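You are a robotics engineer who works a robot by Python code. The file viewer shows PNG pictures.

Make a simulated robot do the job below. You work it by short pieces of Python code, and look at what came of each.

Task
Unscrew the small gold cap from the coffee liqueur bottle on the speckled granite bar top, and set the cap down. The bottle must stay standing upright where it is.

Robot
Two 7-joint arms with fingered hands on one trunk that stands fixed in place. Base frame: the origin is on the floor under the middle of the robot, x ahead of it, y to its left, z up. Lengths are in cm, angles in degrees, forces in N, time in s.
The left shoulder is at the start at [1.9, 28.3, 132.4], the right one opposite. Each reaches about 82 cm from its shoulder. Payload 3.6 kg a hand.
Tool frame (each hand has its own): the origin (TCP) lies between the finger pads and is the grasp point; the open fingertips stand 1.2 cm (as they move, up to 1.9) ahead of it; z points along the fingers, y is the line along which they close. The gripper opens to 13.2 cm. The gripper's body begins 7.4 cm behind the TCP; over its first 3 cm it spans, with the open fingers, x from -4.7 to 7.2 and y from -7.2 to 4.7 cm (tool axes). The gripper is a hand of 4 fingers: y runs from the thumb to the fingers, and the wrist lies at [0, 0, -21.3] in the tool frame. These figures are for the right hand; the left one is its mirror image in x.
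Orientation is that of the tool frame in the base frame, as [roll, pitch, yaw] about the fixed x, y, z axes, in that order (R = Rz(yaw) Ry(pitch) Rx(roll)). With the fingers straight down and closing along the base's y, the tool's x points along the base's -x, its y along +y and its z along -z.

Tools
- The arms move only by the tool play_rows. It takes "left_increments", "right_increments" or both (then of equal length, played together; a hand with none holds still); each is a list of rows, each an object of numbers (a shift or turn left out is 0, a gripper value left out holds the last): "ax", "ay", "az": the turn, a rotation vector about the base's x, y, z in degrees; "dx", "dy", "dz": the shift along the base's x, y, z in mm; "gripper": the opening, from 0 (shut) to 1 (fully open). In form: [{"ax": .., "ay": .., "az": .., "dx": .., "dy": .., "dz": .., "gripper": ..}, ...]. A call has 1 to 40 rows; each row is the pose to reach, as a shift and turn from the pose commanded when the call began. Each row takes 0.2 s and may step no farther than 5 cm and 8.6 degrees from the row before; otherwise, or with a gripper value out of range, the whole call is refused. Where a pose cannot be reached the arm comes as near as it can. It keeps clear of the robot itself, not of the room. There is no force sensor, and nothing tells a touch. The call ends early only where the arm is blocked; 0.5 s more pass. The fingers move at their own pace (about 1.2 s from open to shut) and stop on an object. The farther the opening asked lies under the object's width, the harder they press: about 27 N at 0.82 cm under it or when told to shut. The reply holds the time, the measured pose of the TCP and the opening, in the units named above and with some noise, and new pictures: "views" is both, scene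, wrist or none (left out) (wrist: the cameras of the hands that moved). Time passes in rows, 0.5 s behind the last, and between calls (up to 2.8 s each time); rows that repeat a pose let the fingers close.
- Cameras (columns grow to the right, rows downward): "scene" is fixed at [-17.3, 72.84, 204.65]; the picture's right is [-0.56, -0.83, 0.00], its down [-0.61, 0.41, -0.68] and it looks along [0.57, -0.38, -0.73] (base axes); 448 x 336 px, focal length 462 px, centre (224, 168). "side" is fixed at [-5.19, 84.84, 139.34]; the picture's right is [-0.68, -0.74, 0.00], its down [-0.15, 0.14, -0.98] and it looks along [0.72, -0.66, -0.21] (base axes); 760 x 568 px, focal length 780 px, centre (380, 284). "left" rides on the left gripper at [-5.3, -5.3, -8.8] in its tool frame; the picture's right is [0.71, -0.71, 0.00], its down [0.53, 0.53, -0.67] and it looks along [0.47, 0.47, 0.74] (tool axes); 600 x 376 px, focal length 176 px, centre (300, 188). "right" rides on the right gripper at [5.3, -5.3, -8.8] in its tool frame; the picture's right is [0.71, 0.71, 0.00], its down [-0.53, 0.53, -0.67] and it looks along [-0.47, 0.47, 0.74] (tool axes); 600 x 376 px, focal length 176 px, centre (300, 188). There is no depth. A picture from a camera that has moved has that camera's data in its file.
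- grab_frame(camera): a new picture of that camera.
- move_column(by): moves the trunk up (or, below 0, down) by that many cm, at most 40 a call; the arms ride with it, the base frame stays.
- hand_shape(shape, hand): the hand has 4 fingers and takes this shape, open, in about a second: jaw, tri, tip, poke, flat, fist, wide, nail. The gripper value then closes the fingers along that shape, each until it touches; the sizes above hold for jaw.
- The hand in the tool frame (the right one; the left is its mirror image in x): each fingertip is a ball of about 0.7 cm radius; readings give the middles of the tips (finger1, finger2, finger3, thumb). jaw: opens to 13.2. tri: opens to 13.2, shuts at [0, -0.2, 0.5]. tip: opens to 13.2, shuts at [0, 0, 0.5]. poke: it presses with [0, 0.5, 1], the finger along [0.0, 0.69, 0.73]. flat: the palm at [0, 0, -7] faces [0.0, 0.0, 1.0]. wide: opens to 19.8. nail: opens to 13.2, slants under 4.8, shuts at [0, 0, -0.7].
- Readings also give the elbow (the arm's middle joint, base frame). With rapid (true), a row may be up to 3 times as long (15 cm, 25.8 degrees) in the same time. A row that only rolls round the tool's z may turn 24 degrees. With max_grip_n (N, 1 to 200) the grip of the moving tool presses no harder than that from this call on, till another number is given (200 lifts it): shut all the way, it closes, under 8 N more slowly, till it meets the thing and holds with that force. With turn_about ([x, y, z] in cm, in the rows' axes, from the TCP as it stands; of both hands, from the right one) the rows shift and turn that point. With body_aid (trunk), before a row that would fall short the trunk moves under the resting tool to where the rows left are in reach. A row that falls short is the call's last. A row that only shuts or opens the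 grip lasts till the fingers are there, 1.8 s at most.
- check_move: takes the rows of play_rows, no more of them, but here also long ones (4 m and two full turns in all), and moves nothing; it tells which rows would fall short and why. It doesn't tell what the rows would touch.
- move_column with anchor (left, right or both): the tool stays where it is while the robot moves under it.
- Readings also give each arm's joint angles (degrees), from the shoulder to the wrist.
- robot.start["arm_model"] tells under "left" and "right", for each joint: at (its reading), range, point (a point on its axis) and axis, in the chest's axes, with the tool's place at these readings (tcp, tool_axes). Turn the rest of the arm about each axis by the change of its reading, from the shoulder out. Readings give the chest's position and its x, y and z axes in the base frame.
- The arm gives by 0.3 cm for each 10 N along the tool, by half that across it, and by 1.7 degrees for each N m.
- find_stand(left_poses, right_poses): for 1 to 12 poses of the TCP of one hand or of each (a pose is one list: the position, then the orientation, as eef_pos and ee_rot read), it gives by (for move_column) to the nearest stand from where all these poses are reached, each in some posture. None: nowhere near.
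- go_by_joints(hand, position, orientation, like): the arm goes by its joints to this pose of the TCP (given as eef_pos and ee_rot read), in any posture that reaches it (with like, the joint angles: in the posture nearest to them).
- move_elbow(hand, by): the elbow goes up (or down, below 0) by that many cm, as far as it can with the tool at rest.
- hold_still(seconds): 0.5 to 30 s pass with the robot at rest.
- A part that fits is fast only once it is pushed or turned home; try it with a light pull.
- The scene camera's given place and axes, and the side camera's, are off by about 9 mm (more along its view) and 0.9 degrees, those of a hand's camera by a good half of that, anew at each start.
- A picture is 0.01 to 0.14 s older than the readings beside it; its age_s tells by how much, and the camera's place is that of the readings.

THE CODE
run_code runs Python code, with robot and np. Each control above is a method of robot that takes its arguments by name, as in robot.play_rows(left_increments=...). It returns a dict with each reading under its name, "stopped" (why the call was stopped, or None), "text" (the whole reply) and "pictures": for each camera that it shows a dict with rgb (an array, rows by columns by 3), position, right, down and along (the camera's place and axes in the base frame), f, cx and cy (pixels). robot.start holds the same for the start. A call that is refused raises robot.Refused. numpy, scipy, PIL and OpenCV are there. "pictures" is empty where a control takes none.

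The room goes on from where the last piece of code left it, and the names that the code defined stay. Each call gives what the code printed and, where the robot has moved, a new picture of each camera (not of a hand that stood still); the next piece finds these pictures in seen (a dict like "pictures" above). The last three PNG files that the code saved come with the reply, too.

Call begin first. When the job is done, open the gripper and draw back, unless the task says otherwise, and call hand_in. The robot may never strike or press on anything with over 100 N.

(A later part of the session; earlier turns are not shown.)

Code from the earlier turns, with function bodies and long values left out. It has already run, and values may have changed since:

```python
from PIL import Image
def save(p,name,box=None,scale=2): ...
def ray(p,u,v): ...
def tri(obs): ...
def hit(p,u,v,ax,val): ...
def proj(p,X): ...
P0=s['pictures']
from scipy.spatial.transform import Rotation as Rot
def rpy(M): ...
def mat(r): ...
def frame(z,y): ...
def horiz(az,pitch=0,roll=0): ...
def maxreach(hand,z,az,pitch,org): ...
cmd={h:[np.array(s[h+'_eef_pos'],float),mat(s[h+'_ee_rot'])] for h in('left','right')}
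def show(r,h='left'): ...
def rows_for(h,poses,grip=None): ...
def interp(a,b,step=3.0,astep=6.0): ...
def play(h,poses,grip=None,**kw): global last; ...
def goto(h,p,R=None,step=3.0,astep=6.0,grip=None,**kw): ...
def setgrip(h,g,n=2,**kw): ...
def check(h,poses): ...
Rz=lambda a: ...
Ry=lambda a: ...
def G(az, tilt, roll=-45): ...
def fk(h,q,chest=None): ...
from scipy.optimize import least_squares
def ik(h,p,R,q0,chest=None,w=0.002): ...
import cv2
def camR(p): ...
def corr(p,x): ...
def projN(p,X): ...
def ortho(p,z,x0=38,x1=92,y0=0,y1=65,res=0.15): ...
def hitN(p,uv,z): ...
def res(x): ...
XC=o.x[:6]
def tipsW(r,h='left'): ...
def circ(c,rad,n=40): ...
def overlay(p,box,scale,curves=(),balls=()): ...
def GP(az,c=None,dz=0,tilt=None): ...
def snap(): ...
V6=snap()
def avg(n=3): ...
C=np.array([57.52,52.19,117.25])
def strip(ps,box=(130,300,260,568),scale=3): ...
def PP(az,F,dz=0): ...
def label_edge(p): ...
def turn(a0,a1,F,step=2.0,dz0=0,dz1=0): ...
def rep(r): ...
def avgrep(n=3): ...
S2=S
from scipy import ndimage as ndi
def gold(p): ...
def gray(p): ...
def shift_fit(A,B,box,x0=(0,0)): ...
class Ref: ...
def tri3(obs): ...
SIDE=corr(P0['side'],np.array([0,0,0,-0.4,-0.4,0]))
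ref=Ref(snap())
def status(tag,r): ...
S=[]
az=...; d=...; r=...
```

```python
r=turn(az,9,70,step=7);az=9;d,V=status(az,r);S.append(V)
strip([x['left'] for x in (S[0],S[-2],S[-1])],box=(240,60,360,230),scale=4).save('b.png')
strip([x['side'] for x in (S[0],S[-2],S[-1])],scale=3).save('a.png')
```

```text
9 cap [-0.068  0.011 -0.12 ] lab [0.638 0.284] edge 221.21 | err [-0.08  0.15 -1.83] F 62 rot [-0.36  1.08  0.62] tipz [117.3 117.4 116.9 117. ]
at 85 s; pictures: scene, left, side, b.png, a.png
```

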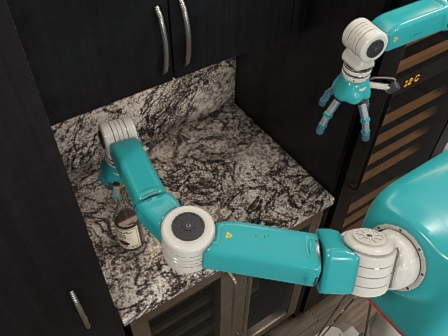

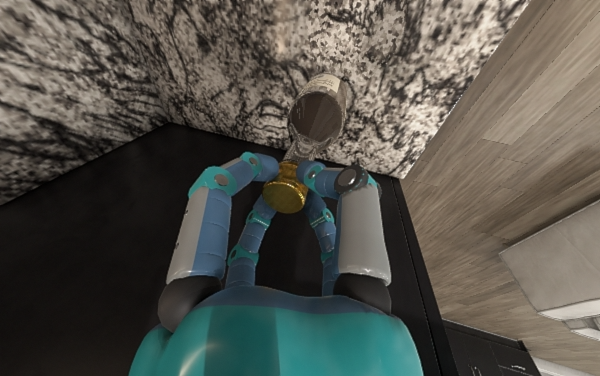

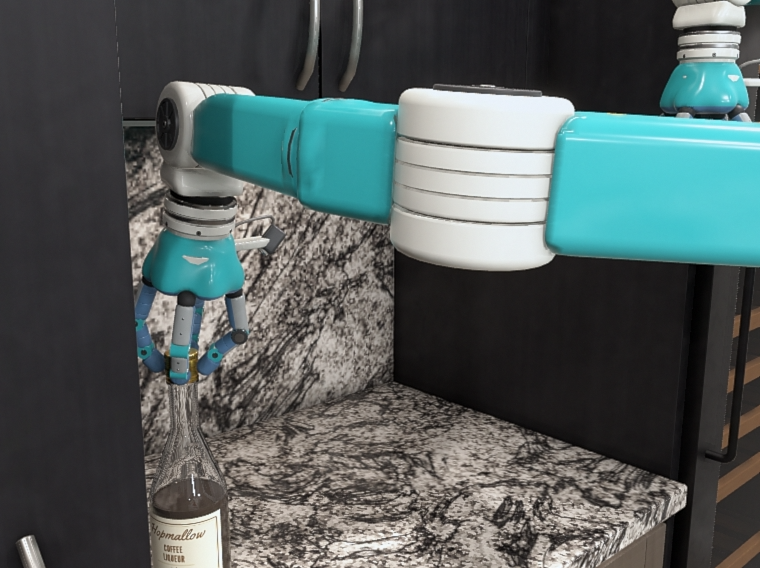

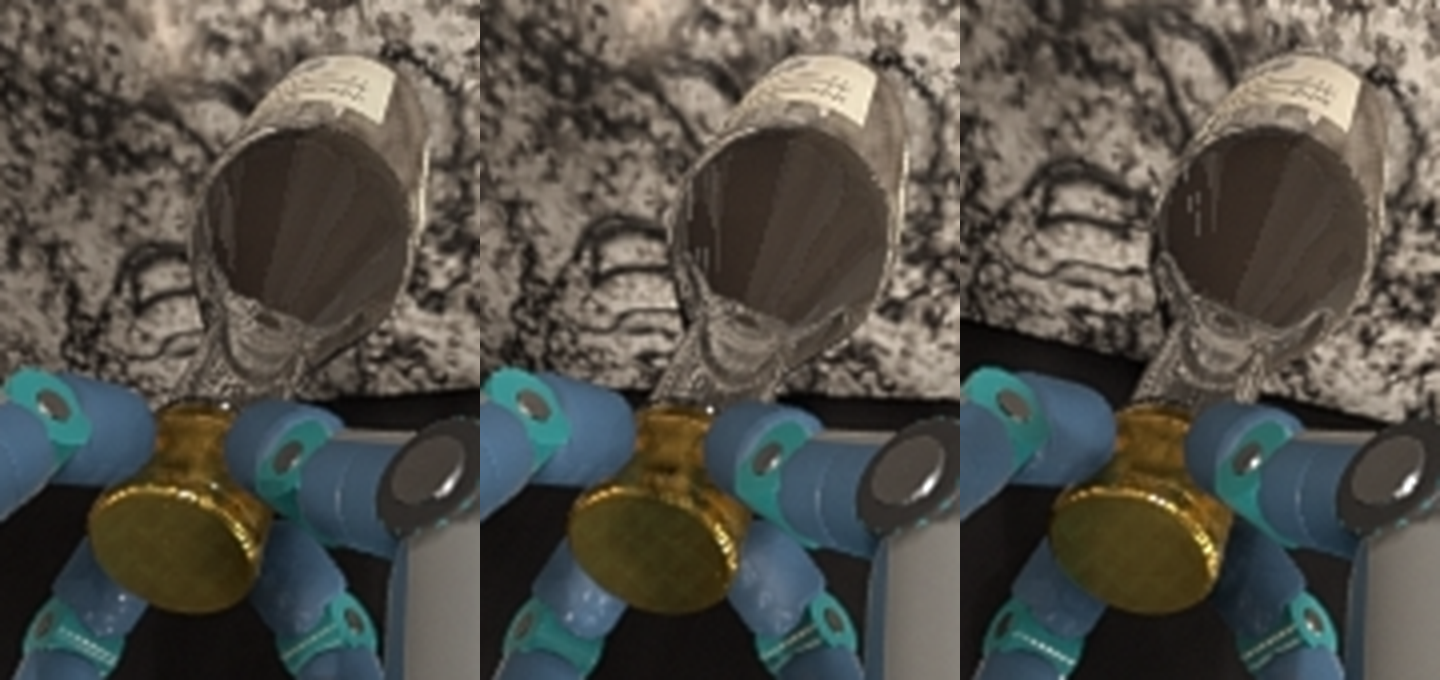

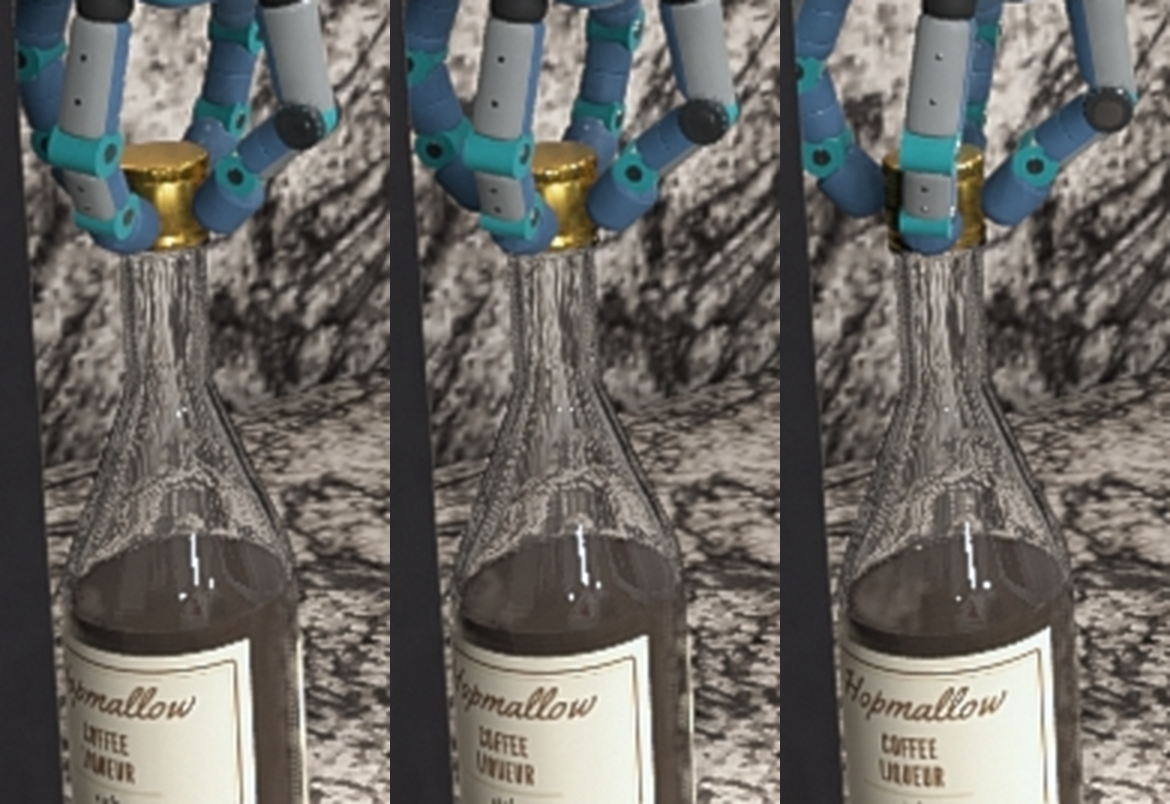

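```python
SD=corr(P0['side'],np.zeros(6))
# shift the side camera so that the known cap top falls on its pixel
o_=least_squares(lambda x:projN(corr(P0['side'],np.r_[0,0,0,x,0]),[57.6,52.3,118.15])-[182.4,352.6],[0,0]);SD=corr(P0['side'],np.r_[0,0,0,o_.x,0])
B0=np.array([57.6,52.3]);RB=3.6
ph,zz=np.meshgrid(np.radians(np.arange(105,200,1.0)),np.arange(99.0,104.6,0.08))
def lab_tex(p,th,dx,dy):
    X=np.stack([B0[0]+dx+RB*np.cos(ph+np.radians(th)),B0[1]+dy+RB*np.sin(ph+np.radians(th)),zz],-1);uv=projN(SD,X)-.5
    g=ndi.gaussian_filter(gray(p).astype(float),0.8);return ndi.map_coordinates(g,[uv[...,1],uv[...,0]],order=1,mode='nearest')
T0=lab_tex(P0['side'],0,0,0)
def bottle(p):
    best=min(range(-30,31,1),key=lambda t:np.abs(lab_tex(p,t,0,0)-T0).mean())
    o=least_squares(lambda x:(lab_tex(p,*x[:3])*x[3]+x[4]-T0).ravel(),[best,0,0,1,0],loss='soft_l1',f_scale=8,x_scale=[1,.06,.06,.05,5])
    return np.round(o.x[:3],2)
print('test2',[bottle(x['side']) for x in S2])
print('ref',bottle(ref.V['side']))
for a,x in zip((-13,-11,-9,-7,-5,9),S): print(a+15,bottle(x['side']))
def capzoom(p):
    a=p['rgb'][165:220,256:316].astype(float).mean(-1);a=a-ndi.gaussian_filter(a,3)
    return Image.fromarray(np.clip(128+a*14,0,255).astype(np.uint8)).resize((480,440),Image.BICUBIC)
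im=Image.new('L',(1440,440))
for i,x in enumerate((S[0],S[-2],S[-1])): im.paste(capzoom(x['left']),(480*i,0))
im.save('a.png')
```

```text
test2 [array([ 1.36, -0.05, -0.14]), array([ 2.72, -0.05, -0.2 ]), array([ 6.  , -0.06, -0.31]), array([ 9.85,  0.1 , -0.35])]
ref [-0.52 -0.   -0.01]
2 [-0.67  0.02 -0.02]
4 [-0.43  0.01 -0.02]
6 [ 1.18  0.03 -0.05]
8 [ 2.31  0.02 -0.03]
10 [4.76 0.01 0.01]
24 [14.31 -0.01  0.05]
at 85 s; pictures: a.png
```

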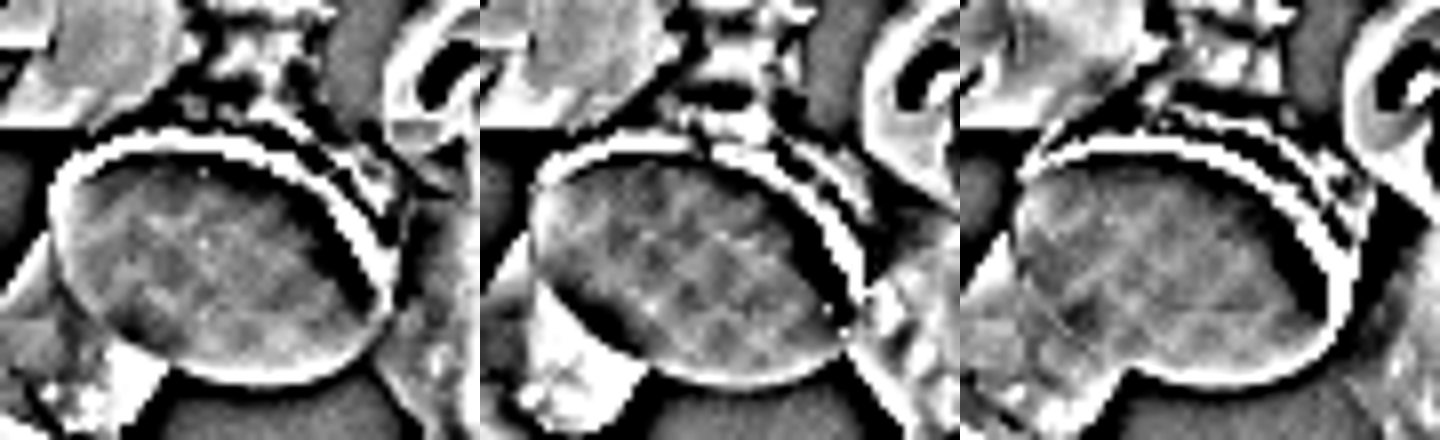

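```python
def st2(tag,r):
    V=snap();e=cmd['left'][0]-r['left_eef_pos']
    re=Rot.from_matrix(cmd['left'][1]@mat(r['left_ee_rot']).T).as_rotvec(degrees=True)
    print(tag,'bottle',bottle(V['side']),'| err',np.round(e,2),'F',round(-e[2]/.0293),'rot',np.round(re,2),'tipz',np.round(tipsW(r)[:,2],1),'w',r['left_gripper_width'])
    return V
r=goto('left',*PP(az,78),step=0.15);S=[st2(az,r)]
r=turn(az,23,78,step=7);az=23;S.append(st2(az,r))
strip([x['left'] for x in S],box=(240,60,360,230),scale=4).save('b.png')
```

```text
9 bottle [15.47 -0.    0.05] | err [-0.02  0.19 -2.04] F 70 rot [-0.38  1.22  0.51] tipz [117.4 117.4 116.9 117. ] w 2.85
23 bottle [17.6  -0.    0.04] | err [ 0.02  0.35 -1.9 ] F 65 rot [-0.04  1.05  0.5 ] tipz [117.2 117.2 116.7 116.8] w 2.85
at 86 s; pictures: scene, left, side, b.png
```

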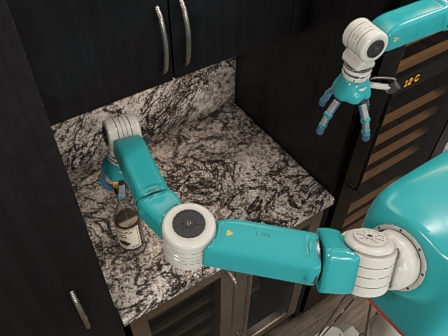

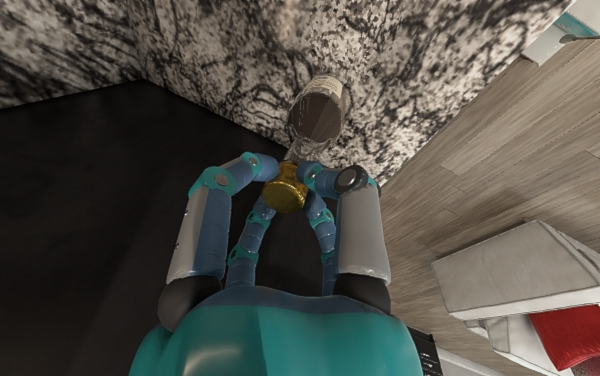

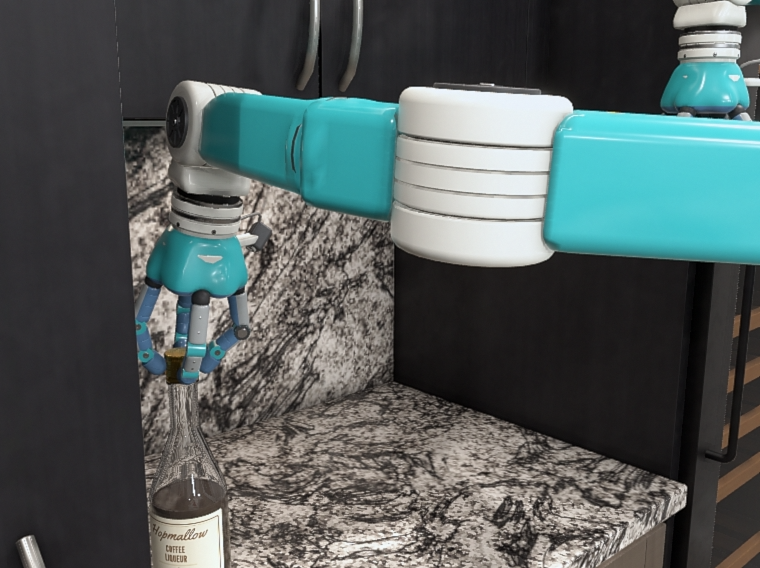

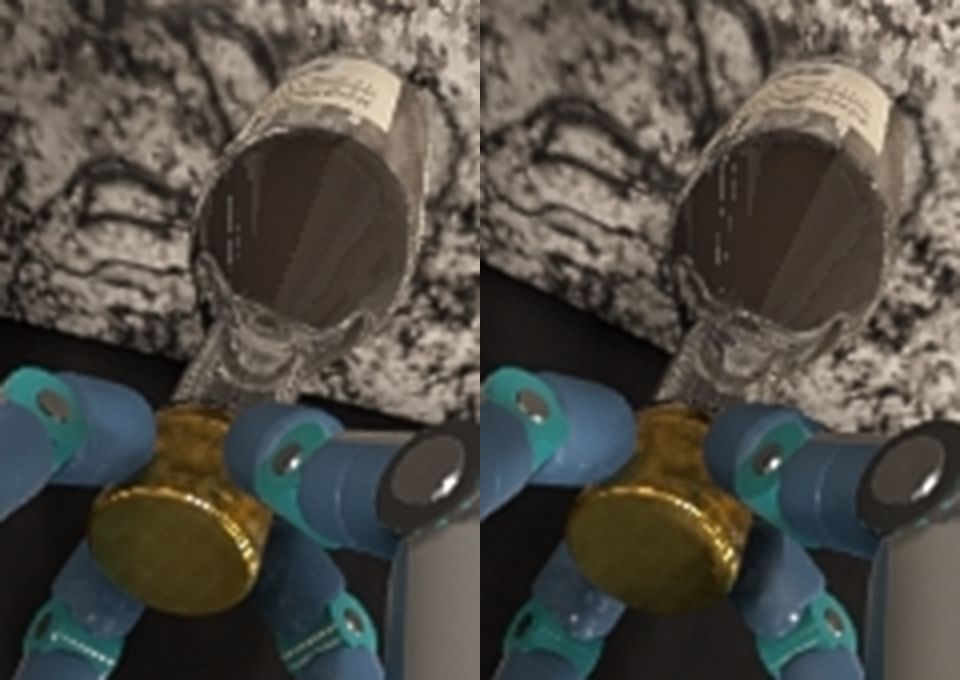

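```python
for a in (35,47):
    r=turn(az,a,76,step=6);az=a;S.append(st2(az,r))
print(fk('left',r['left_joint angles'])[2][5])
strip([x['left'] for x in S],box=(240,60,360,230),scale=3).save('b.png')
```

```text
35 bottle [18.01 -0.03  0.06] | err [-0.02  0.41 -1.86] F 64 rot [-0.22  1.21  0.2 ] tipz [117.2 117.3 116.7 116.9] w 2.85
47 bottle [20.53 -0.12  0.12] | err [ 0.03  0.35 -1.81] F 62 rot [-0.17  0.74  0.34] tipz [117.1 117.2 116.7 116.8] w 2.88
[ 53.943  48.698 138.283]
at 88 s; pictures: scene, left, side, b.png
```

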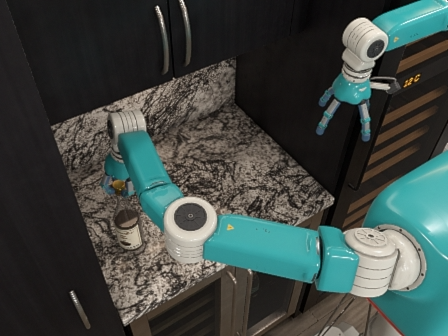

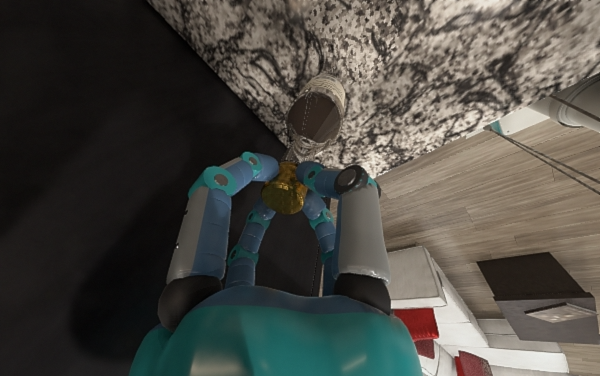

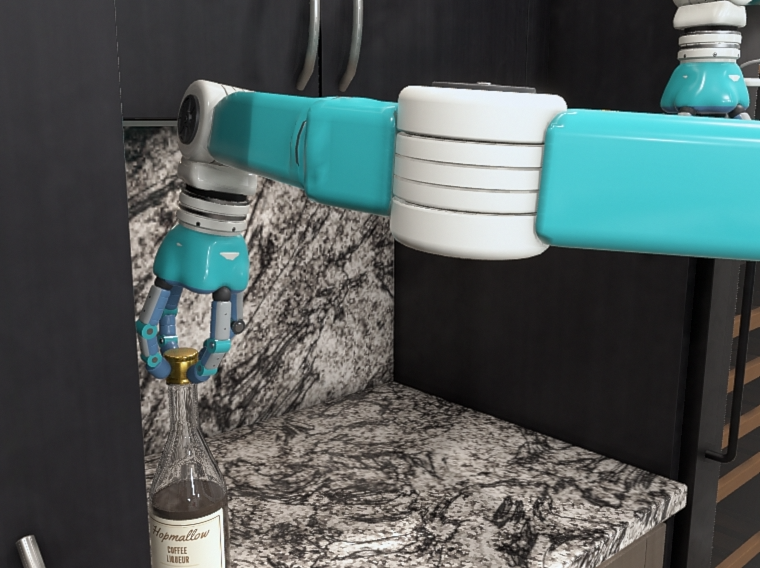

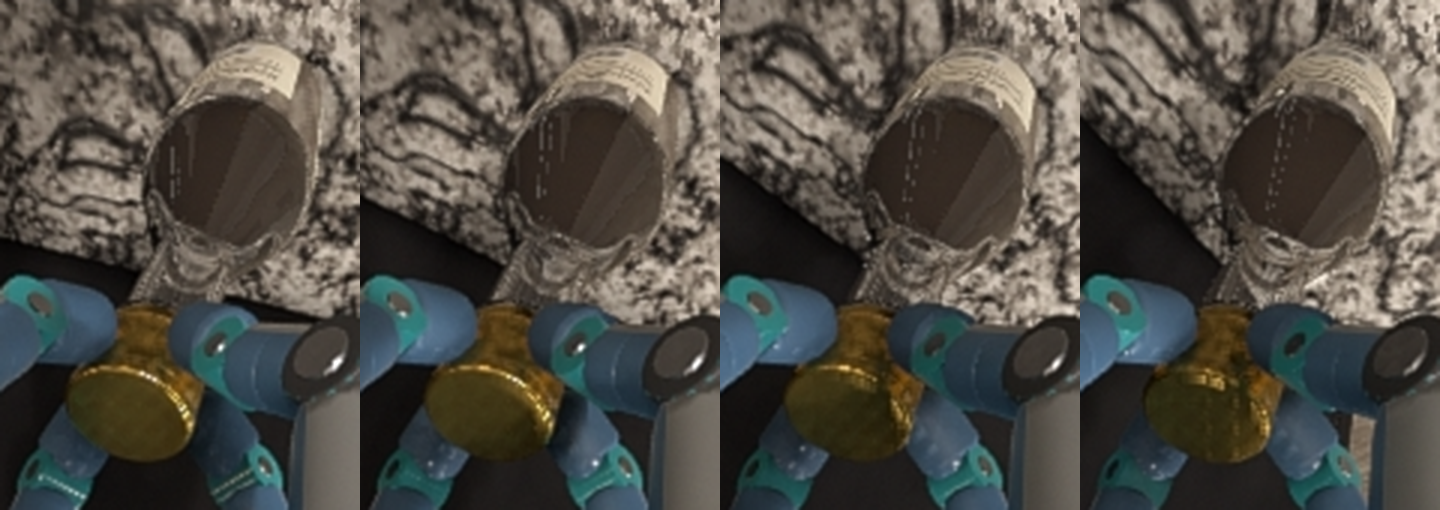

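```python
C=np.array([57.42,52.25,117.25])
r=goto('left',*PP(az,3),step=0.2);st2('unloaded',r)
r=setgrip('left',0,3,max_grip_n=4)
r=setgrip('left',4.6/13.2,4);Vr=st2('open',r)
r=turn(az,-20,0,step=7);az=-20;Vr=st2('back',r)
r=setgrip('left',0,6,max_grip_n=3);st2('light',r);print(r['left_fingertips'],tipsW(r).mean(0),C)
strip([V6['side'],Vr['side']],box=(130,320,240,420),scale=6).save('a.png')
```

```text
unloaded bottle [21.51 -0.12  0.18] | err [-0.06 -0.06  0.03] F -1 rot [ 0.05 -0.35  0.27] tipz [117.4 117.3 117.  117.1] w 2.85
open bottle [21.26 -0.11  0.1 ] | err [-0.06 -0.07  0.08] F -3 rot [ 0.05 -0.25  0.27] tipz [117.4 117.5 116.6 116.6] w 4.54
back bottle [21.37 -0.11  0.1 ] | err [-0.05  0.06  0.12] F -4 rot [ 0.37 -0.21  0.22] tipz [117.4 117.5 116.7 116.7] w 4.54
light bottle [21.29 -0.12  0.1 ] | err [ 0.    0.07 -0.08] F 3 rot [ 0.23 -0.16  0.1 ] tipz [117.7 117.6 117.  117. ] w 2.76
[[-1.89, -0.03, 0.43], [-0.01, 2.26, 0.54], [2.18, 0.01, 0.51], [-0.06, -1.83, 0.53]] [ 57.486  52.275 117.335] [ 57.42  52.25 117.25]
at 99 s; pictures: scene, right, left, side, a.png
```

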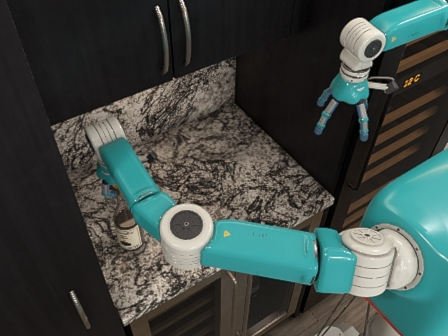

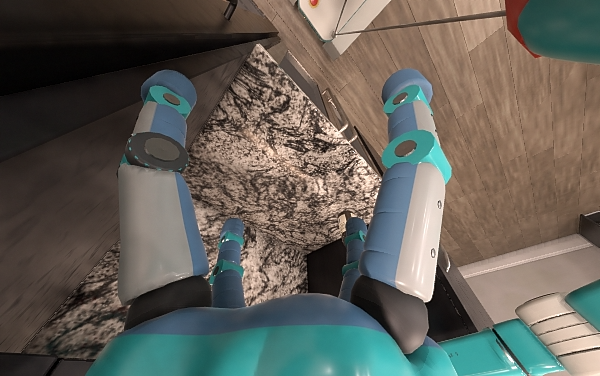

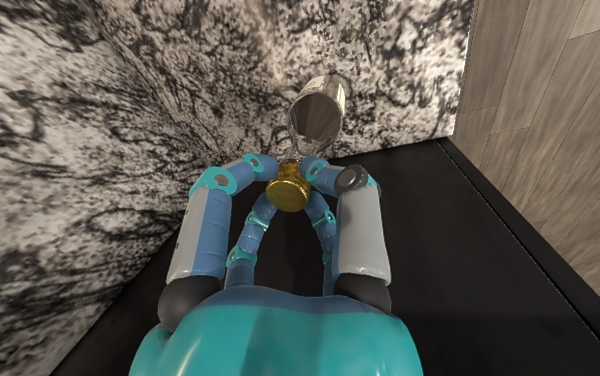

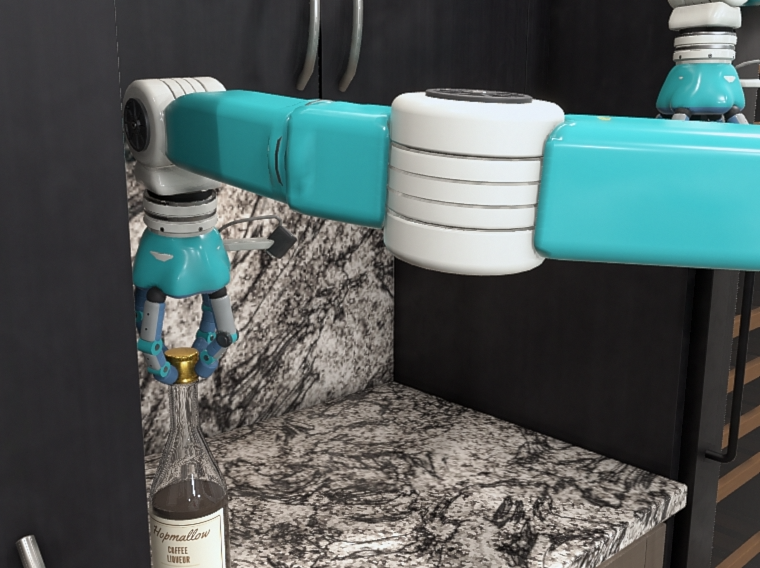

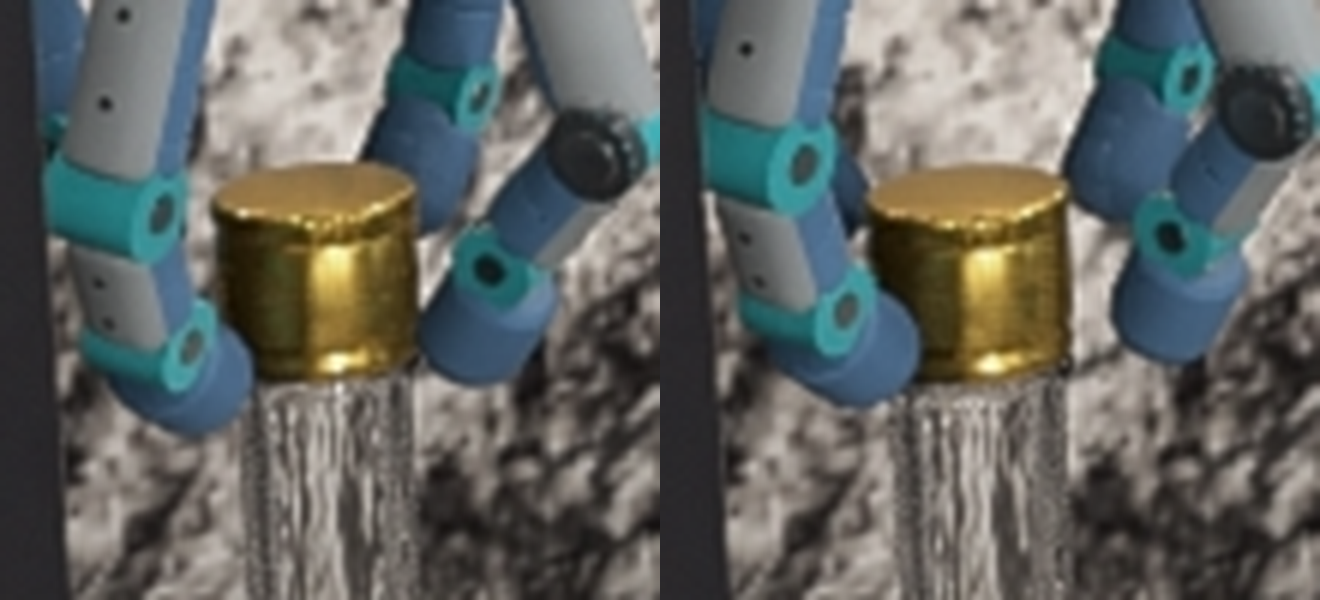

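```python
r=setgrip('left',4.2/13.2,3)
C=np.array([57.38,52.36,117.25])
r=goto('left',*PP(az,0),step=0.2)
ref=Ref(snap())
r=setgrip('left',0,6,max_grip_n=3)
r=setgrip('left',0,6,max_grip_n=200);d,V=status('full',r)
for F in (25,48,48):
    C[:2]-=1.0*d[:2]
    r=goto('left',*PP(az,F),step=0.15);d,V=status(F,r)
print(C)
for a in (-14,-4):
    r=turn(az,a,48,step=5);az=a;V=st2(az,r)
```

```text
full cap [-0.026  0.028 -0.017] lab [0.095 0.208] edge 224.29 | err [-0.02  0.09 -0.03] F 1 rot [ 0.14 -0.2   0.1 ] tipz [117.5 117.6 117.1 117.1]
25 cap [ 0.05  -0.031 -0.022] lab [ 0.404 -0.146] edge 224.47 | err [-0.04 -0.01 -0.48] F 17 rot [-0.07  0.02 -0.04] tipz [117.2 117.3 116.9 116.9]
48 cap [-0.026 -0.027 -0.024] lab [0.534 0.067] edge 224.69 | err [ 0.06  0.07 -1.32] F 45 rot [ 0.09  0.64 -0.02] tipz [117.4 117.5 117.  117.1]
48 cap [-0.013 -0.026 -0.023] lab [0.509 0.021] edge 224.67 | err [ 0.08  0.09 -1.32] F 45 rot [ 0.09  0.64 -0.02] tipz [117.4 117.5 117.  117.1]
[ 57.382  52.389 117.25 ]
-14 bottle [21.92 -0.11  0.08] | err [ 0.03  0.14 -1.33] F 45 rot [0.02 0.65 0.08] tipz [117.4 117.5 117.  117.2] w 2.81
-4 bottle [22.59 -0.11  0.12] | err [ 0.08  0.19 -1.13] F 39 rot [0.04 0.49 0.01] tipz [117.2 117.3 116.8 117. ] w 2.81
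at 108 s; pictures: scene, left, side
```

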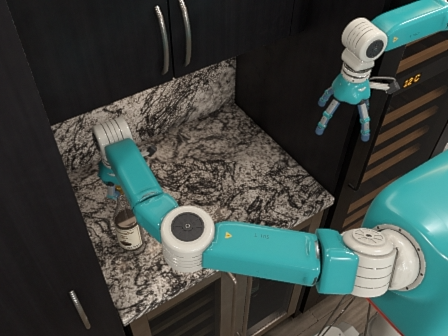

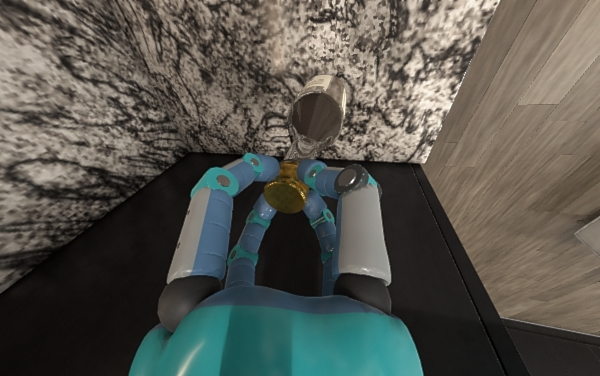

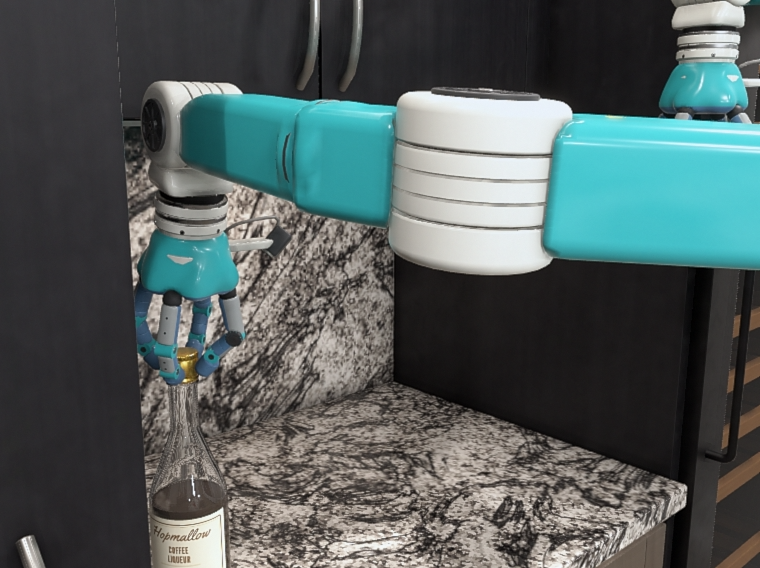

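```python
r=goto('left',*PP(az,35),step=0.15)
for a in (14,32,50):
    r=turn(az,a,35,step=5);az=a;V=st2(az,r)
    if bottle(V['side'])[0]>26: break
```

```text
14 bottle [23.89 -0.12  0.17] | err [ 0.02  0.18 -0.79] F 27 rot [-0.2   0.53 -0.1 ] tipz [117.3 117.3 116.9 117. ] w 2.82
32 bottle [27.46 -0.18  0.29] | err [-0.02  0.13 -0.9 ] F 31 rot [-0.28  0.32  0.21] tipz [117.4 117.4 117.  117.1] w 2.79
at 111 s; pictures: scene, left, side
```

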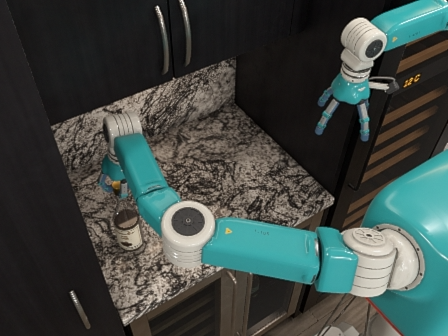

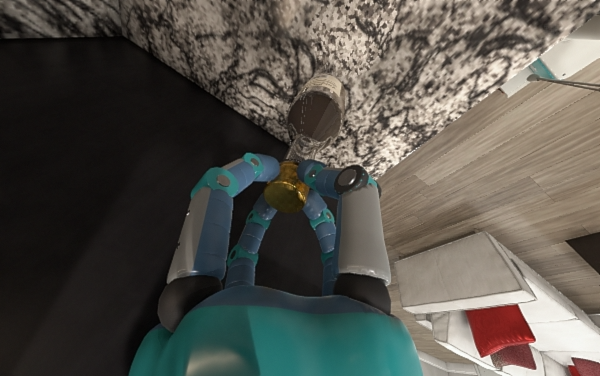

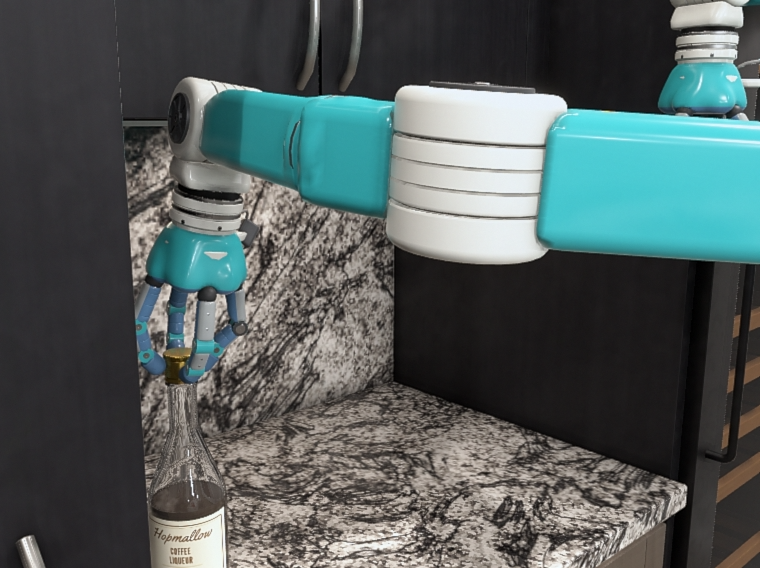

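```python
r=goto('left',*PP(az,2),step=0.2)
r=setgrip('left',0,3,max_grip_n=4)
r=setgrip('left',5.0/13.2,4);V=st2('open',r);b=bottle(V['side'])
C=np.array([57.52+b[1],52.19+b[2],117.25]);print(C)
r=goto('left',*GP(az,dz=-3.3),step=0.8)
r=setgrip('left',0,6,max_grip_n=3);V=st2('neck',r);print(r['left_fingertips'])
overlay(V['side'],(120,300,260,440),6).save('a.png');overlay(V['left'],(220,60,380,260),4).save('b.png')
```

```text
open bottle [27.96 -0.15  0.27] | err [ 0.03 -0.01  0.09] F -3 rot [-0.28 -0.09  0.13] tipz [117.6 117.5 116.7 116.6] w 4.99
[ 57.37  52.46 117.25]
neck bottle [28.05 -0.12  0.27] | err [ 0.06  0.25 -0.03] F 1 rot [-0.26  0.01  0.13] tipz [114.2 114.2 113.7 113.7] w 1.8
[[-1.91, -0.01, 0.58], [0.07, 2.05, 0.58], [1.55, -0.04, 0.52], [-0.02, -1.54, 0.59]]
at 120 s; pictures: scene, left, side, a.png, b.png
```

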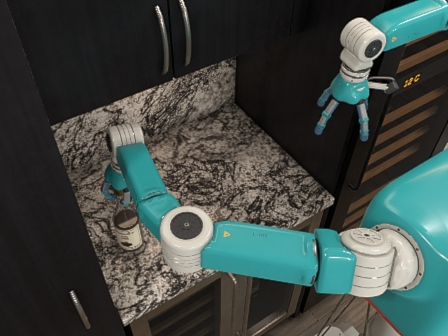

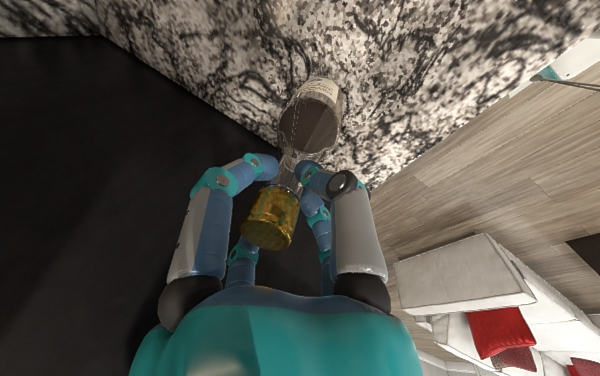

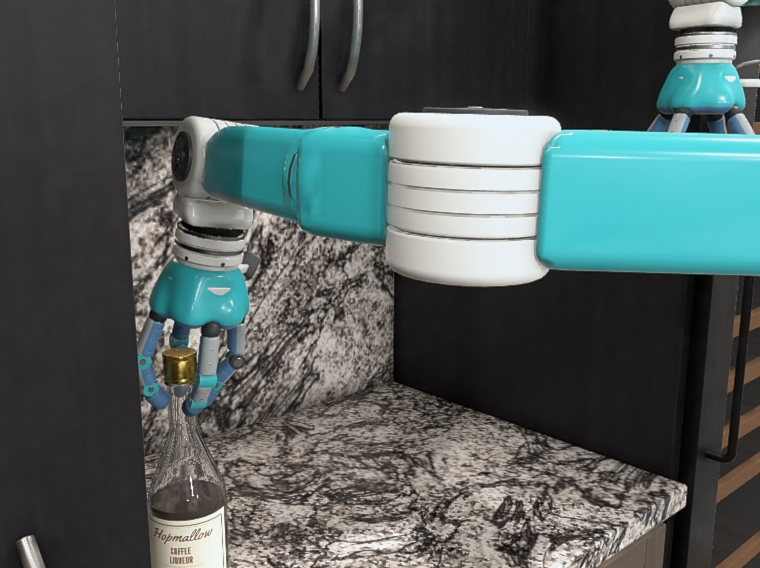

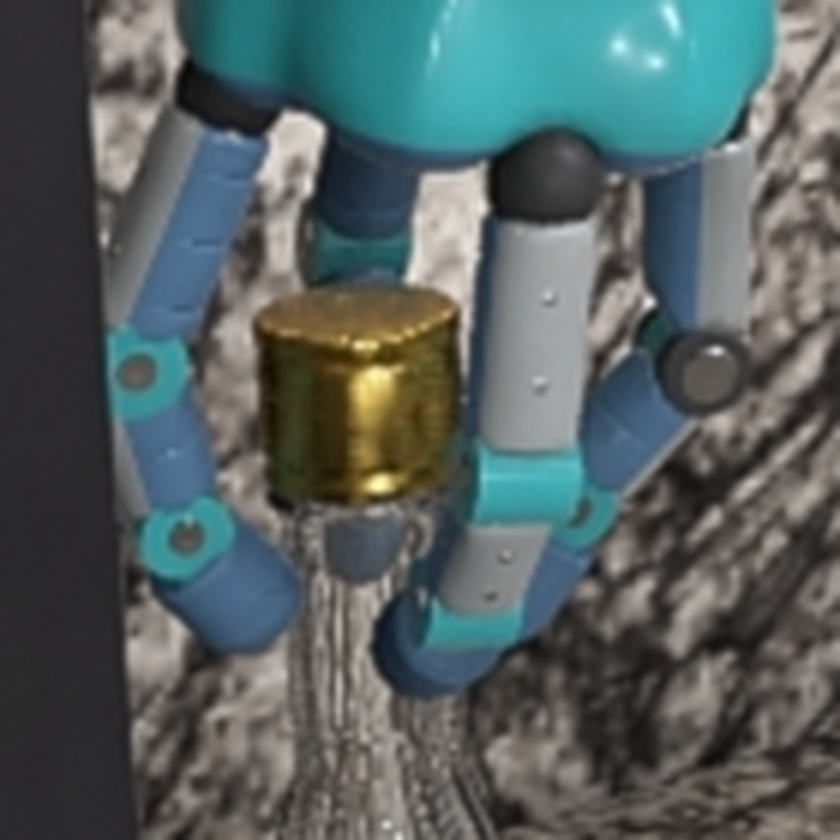

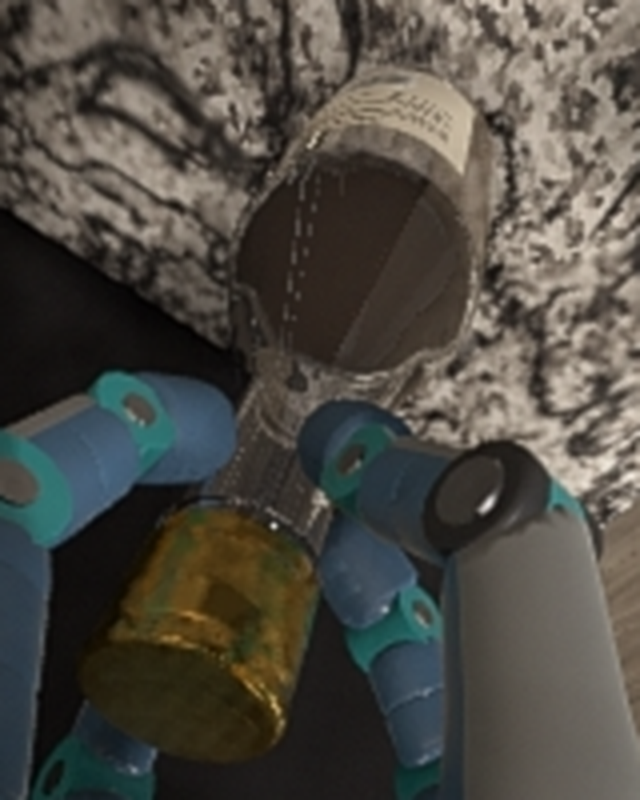

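```python
def tipoff(r):
    t=np.array(r['left_fingertips']);o=np.array([(t[0,0]+t[2,0])/2,(t[1,1]+t[3,1])/2,0]);return (cmd['left'][1]@o)[:2]
off=tipoff(r);print(off)
r=setgrip('left',3.6/13.2,3)
C[:2]+=0.8*off
r=goto('left',*GP(az,dz=-3.3),step=0.2)
r=setgrip('left',0,6,max_grip_n=3);print(tipoff(r))
r=setgrip('left',0,4,max_grip_n=15);st2('grip',r)
for a in (15,-1):
    C[:2]+=[0.0,-0.12]
    r=turn(az,a,0,step=4,dz0=-3.3,dz1=-3.3);az=a;st2(az,r)
r=setgrip('left',0,3,max_grip_n=3)
r=setgrip('left',5.0/13.2,4);V=st2('open',r)
```

```text
[0.227 0.204]
[-0.001  0.087]
grip bottle [30.42 -0.1   0.37] | err [0.01 0.06 0.02] F -1 rot [-0.23 -0.31  0.15] tipz [114.2 114.2 113.8 113.7] w 2.14
15 bottle [15.94 -0.11  0.19] | err [0.08 0.09 0.07] F -2 rot [ 0.01 -0.07  0.17] tipz [114.1 114.2 113.8 113.6] w 2.14
-1 bottle [ 2.23 -0.13  0.34] | err [ 0.11 -0.05  0.08] F -3 rot [-0.02 -0.35 -0.3 ] tipz [114.1 114.1 113.8 113.6] w 2.14
open bottle [ 1.81 -0.11  0.35] | err [ 0.06 -0.    0.08] F -3 rot [-0.08 -0.14 -0.13] tipz [114.3 114.2 113.5 113.4] w 4.97
at 130 s; pictures: scene, left, side
```

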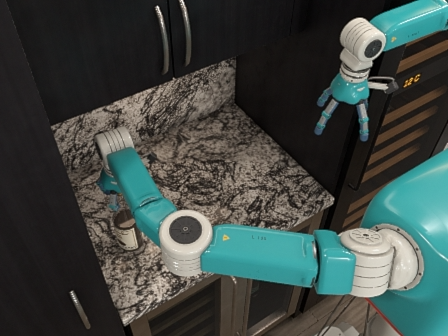

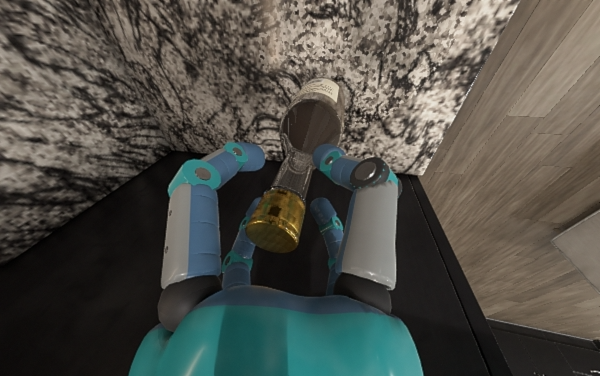

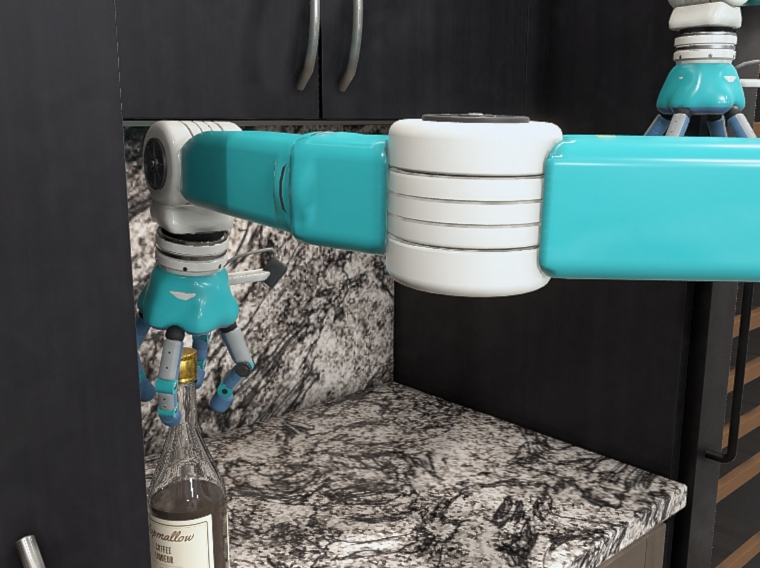

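```python
capturn=83
def capshift(V): return shift_fit(gold(V6['side']),gold(V['side']),(172,342,200,356))
def capTop(V):
    g=gold(V['side'])[335:362,177:187].mean(1);i=int(np.argmax(g>0.5));return round(335+i-1+(0.5-g[i-1])/(g[i]-g[i-1]),2)
def stroke(a0=-20,a1=28,F=38):
    global az,capturn
    r=play('left',interp(cmd['left'],GP(az),1.0)+[GP(a) for a in np.linspace(az,a0,max(2,int(abs(az-a0)/7)+2))[1:]]);az=a0
    V=snap();b0=bottle(V['side']);print('start',b0,'captop',capTop(V))
    for i in range(2):
        r=setgrip('left',0,6,max_grip_n=3);off=tipoff(r);print(' off',off)
        if np.linalg.norm(off)<0.13: break
        r=setgrip('left',3.8/13.2,3);C[:2]+=0.8*off;r=goto('left',*GP(az),step=0.2)
    else: r=setgrip('left',0,6,max_grip_n=3)
    r=setgrip('left',0,5,max_grip_n=200)
    C0=C.copy();C[0]-=0.05
    r=goto('left',*PP(az,F),step=0.2);st2('pressed',r)
    for a in np.linspace(a0,a1,4)[1:]:
        r=turn(az,a,F,step=5.5);az=a;V=st2(az,r)
        if bottle(V['side'])[0]-b0[0]>10: break
    C[:]=C0
    r=goto('left',*PP(az,0),step=0.2);V0=st2('unloaded',r)
    b1=bottle(V0['side']);capturn+=az-a0-(b1[0]-b0[0])-2;print('cap turned',round(capturn))
    return V0
def release():
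    setgrip('left',0,3,max_grip_n=4);return setgrip('left',4.6/13.2,4)
print(capTop(V6))
C=np.array([57.42,52.5,117.3])
V0=stroke()
r=goto('left',*PP(az,-8),step=0.2);V1_=st2('pull',r)
strip([V0['side'],V1_['side']],box=(130,320,240,420),scale=6).save('a.png')
r=goto('left',*PP(az,0),step=0.2)
```

```text
347.52
start [ 1.86 -0.11  0.35] captop 347.28
 off [0.078 0.092]
pressed bottle [ 1.41 -0.15  0.35] | err [ 0.06  0.11 -0.92] F 31 rot [-0.24  0.38 -0.5 ] tipz [117.4 117.5 116.9 117.1] w 2.92
-4.0 bottle [ 2.33 -0.16  0.37] | err [ 0.03  0.13 -0.93] F 32 rot [ 0.04  0.49 -0.09] tipz [117.4 117.5 116.9 117.1] w 2.93
12.0 bottle [ 4.34 -0.23  0.47] | err [ 0.04  0.06 -0.93] F 32 rot [-0.24  0.45 -0.1 ] tipz [117.4 117.5 116.9 117.1] w 2.93
28.0 bottle [ 6.84 -0.29  0.51] | err [ 0.03  0.03 -1.06] F 36 rot [-0.32  0.47 -0.  ] tipz [117.6 117.7 117.  117.2] w 2.93
unloaded bottle [ 6.54 -0.31  0.44] | err [0.03 0.01 0.01] F 0 rot [-0.1  -0.13 -0.14] tipz [117.5 117.7 117.1 117.1] w 2.83
cap turned 124
pull bottle [ 7.   -0.29  0.48] | err [ 0.02 -0.05  0.2 ] F -7 rot [-0.   -0.16 -0.13] tipz [117.6 117.7 117.1 117.1] w 2.81
at 144 s; pictures: scene, left, side, a.png
```

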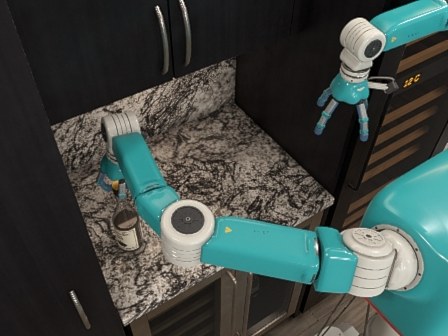

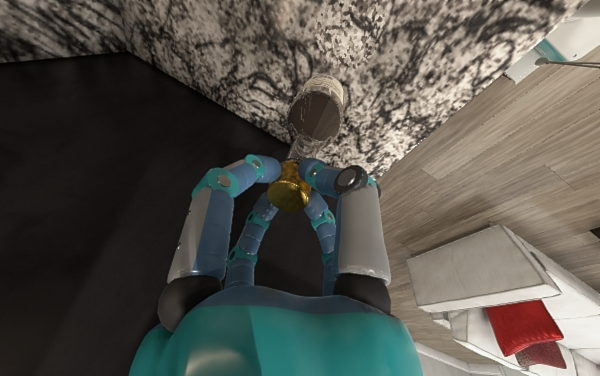

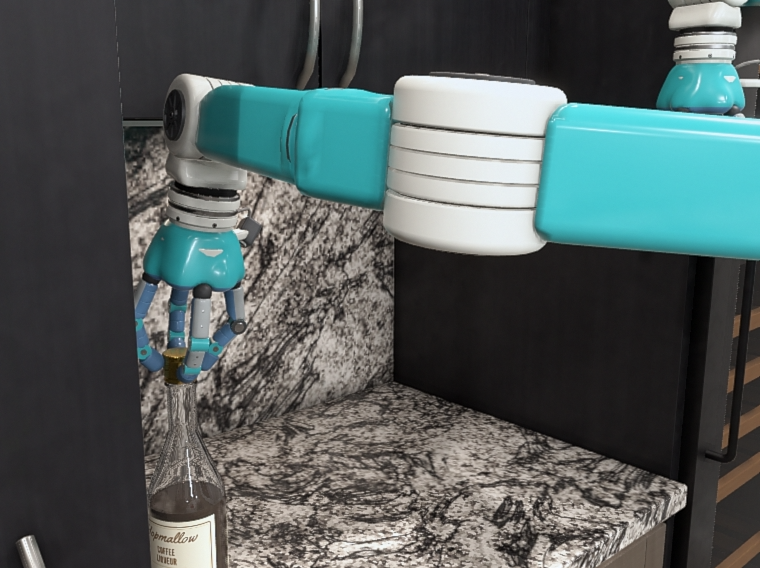

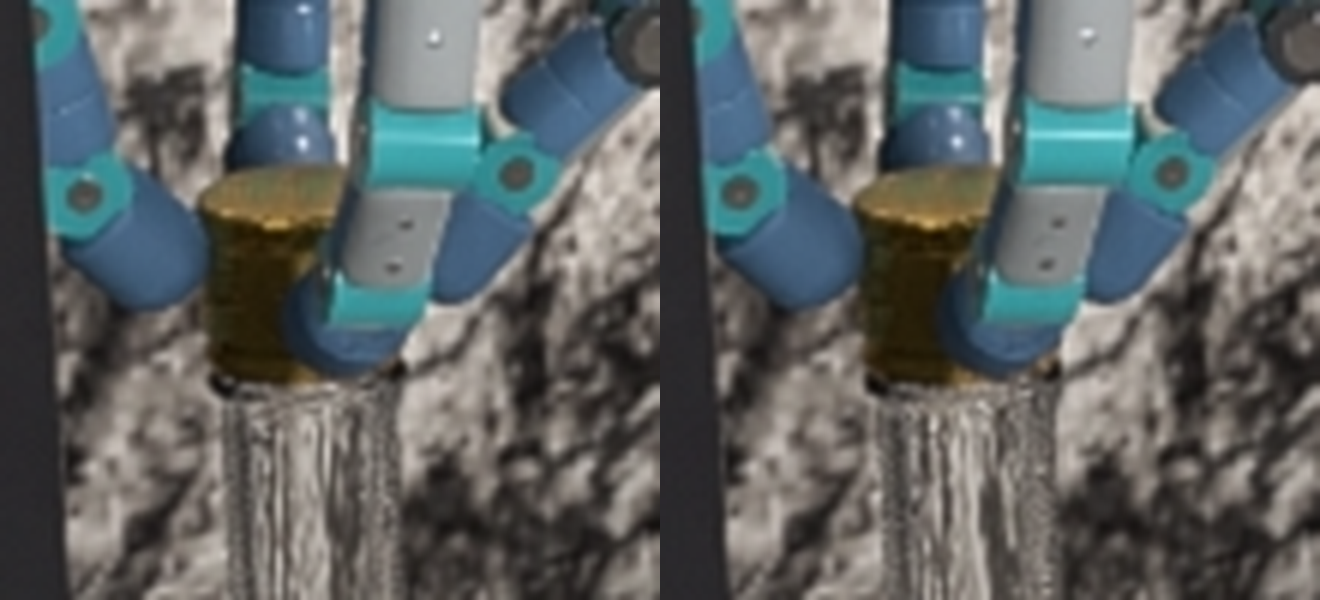

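```python
def stroke(a0=-20,a1=28,F=38,drift=(0.2,-0.18)):
    global az,capturn
    b=bottle(snap()['side']);C[:2]=np.array([57.58,52.2])+b[1:]
    r=play('left',interp(cmd['left'],GP(az),1.0)+[GP(a) for a in np.linspace(az,a0,max(2,int(abs(az-a0)/7)+2))[1:]]);az=a0
    V=snap();b0=bottle(V['side']);print('start',b0,'captop',capTop(V))
    for i in range(2):
        r=setgrip('left',0,6,max_grip_n=3);off=tipoff(r);print(' off',off)
        if np.linalg.norm(off)<0.13: break
        r=setgrip('left',3.8/13.2,3);C[:2]+=0.8*off;r=goto('left',*GP(az),step=0.2)
    else: r=setgrip('left',0,6,max_grip_n=3)
    r=setgrip('left',0,5,max_grip_n=200)
    C[0]-=0.03
    r=goto('left',*PP(az,F),step=0.2);st2('pressed',r)
    for a in np.linspace(a0,a1,4)[1:]:
        ps=[]
        for k in range(1,4):
            C[:]+=np.r_[np.array(drift)/48,0.4/360]*(a-az)/3;ps.append(PP(az+(a-az)*k/3,F))
        r=play('left',ps);az=a;V=st2(az,r)
        if bottle(V['side'])[0]-b0[0]>10: break
    r=goto('left',*PP(az,0),step=0.2);V0=st2('unloaded',r)
    b1=bottle(V0['side']);capturn+=az-a0-(b1[0]-b0[0])-2;print('cap turned',round(capturn))
    r=goto('left',*PP(az,-8),step=0.2);V1_=st2('pull',r)
    print('cap rise px',shift_fit(gold(V0['side']),gold(V1_['side']),(160,342,180,358)))
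    r=goto('left',*PP(az,0),step=0.2)
    return V0,V1_
C[2]=117.35
release();A=stroke()
release();B=stroke()
strip([A[0]['side'],A[1]['side'],B[0]['side'],B[1]['side']],box=(145,330,220,410),scale=5).save('a.png')
```

```text
start [ 7.58 -0.23  0.51] captop 347.48
 off [0.03  0.113]
pressed bottle [ 6.67 -0.24  0.49] | err [-0.07  0.05 -0.94] F 32 rot [-0.1   0.34 -0.18] tipz [117.5 117.6 117.1 117.1] w 3.02
-4.0 bottle [ 7.02 -0.22  0.48] | err [-0.03  0.03 -0.93] F 32 rot [0.04 0.49 0.21] tipz [117.6 117.6 117.1 117.1] w 3.02
12.0 bottle [ 7.19 -0.21  0.47] | err [ 0.04  0.03 -0.9 ] F 31 rot [-0.13  0.26  0.13] tipz [117.6 117.6 117.1 117.1] w 3.06
28.0 bottle [ 8.18 -0.24  0.41] | err [ 0.1   0.02 -0.93] F 32 rot [-0.07  0.6   0.23] tipz [117.6 117.6 117.1 117.1] w 3.06
unloaded bottle [ 8.55 -0.27  0.42] | err [0.09 0.01 0.04] F -1 rot [ 0.09 -0.19 -0.21] tipz [117.8 117.8 117.1 117.2] w 2.99
cap turned 169
pull bottle [ 7.92 -0.13  0.47] | err [ 0.02 -0.04  0.24] F -8 rot [ 0.06 -0.29 -0.21] tipz [117.8 117.8 117.2 117.3] w 2.98
cap rise px [-0.351 -0.361]
start [9.2  0.51 0.65] captop 345.89
 off [0.184 0.132]
 off [-0.018  0.063]
pressed bottle [9.24 0.51 0.65] | err [ 0.07  0.13 -0.83] F 28 rot [ 0.16  0.24 -0.26] tipz [117.5 117.5 116.9 117. ] w 2.83
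-4.0 bottle [9.78 0.53 0.61] | err [ 0.09  0.09 -0.96] F 33 rot [-0.19  0.3  -0.08] tipz [117.6 117.7 117.1 117.1] w 2.83
12.0 bottle [11.31  0.59  0.53] | err [ 0.13  0.1  -0.98] F 33 rot [-0.02  0.43  0.23] tipz [117.7 117.7 117.1 117.1] w 2.85
28.0 bottle [12.38  0.7   0.38] | err [ 0.03  0.19 -0.92] F 31 rot [-0.04  0.06  0.06] tipz [117.6 117.7 117.1 117.1] w 2.83
unloaded bottle [13.15  0.64  0.48] | err [-0.02  0.02  0.14] F -5 rot [ 0.   -0.48  0.09] tipz [117.6 117.7 117.1 117.2] w 2.82
cap turned 211
pull bottle [8.93 1.18 0.64] | err [-0.13 -0.08  0.22] F -8 rot [-0.03 -0.26  0.17] tipz [117.8 117.9 117.2 117.3] w 2.82
cap rise px [-1.043 -1.732]
at 180 s; pictures: scene, left, side, a.png
```

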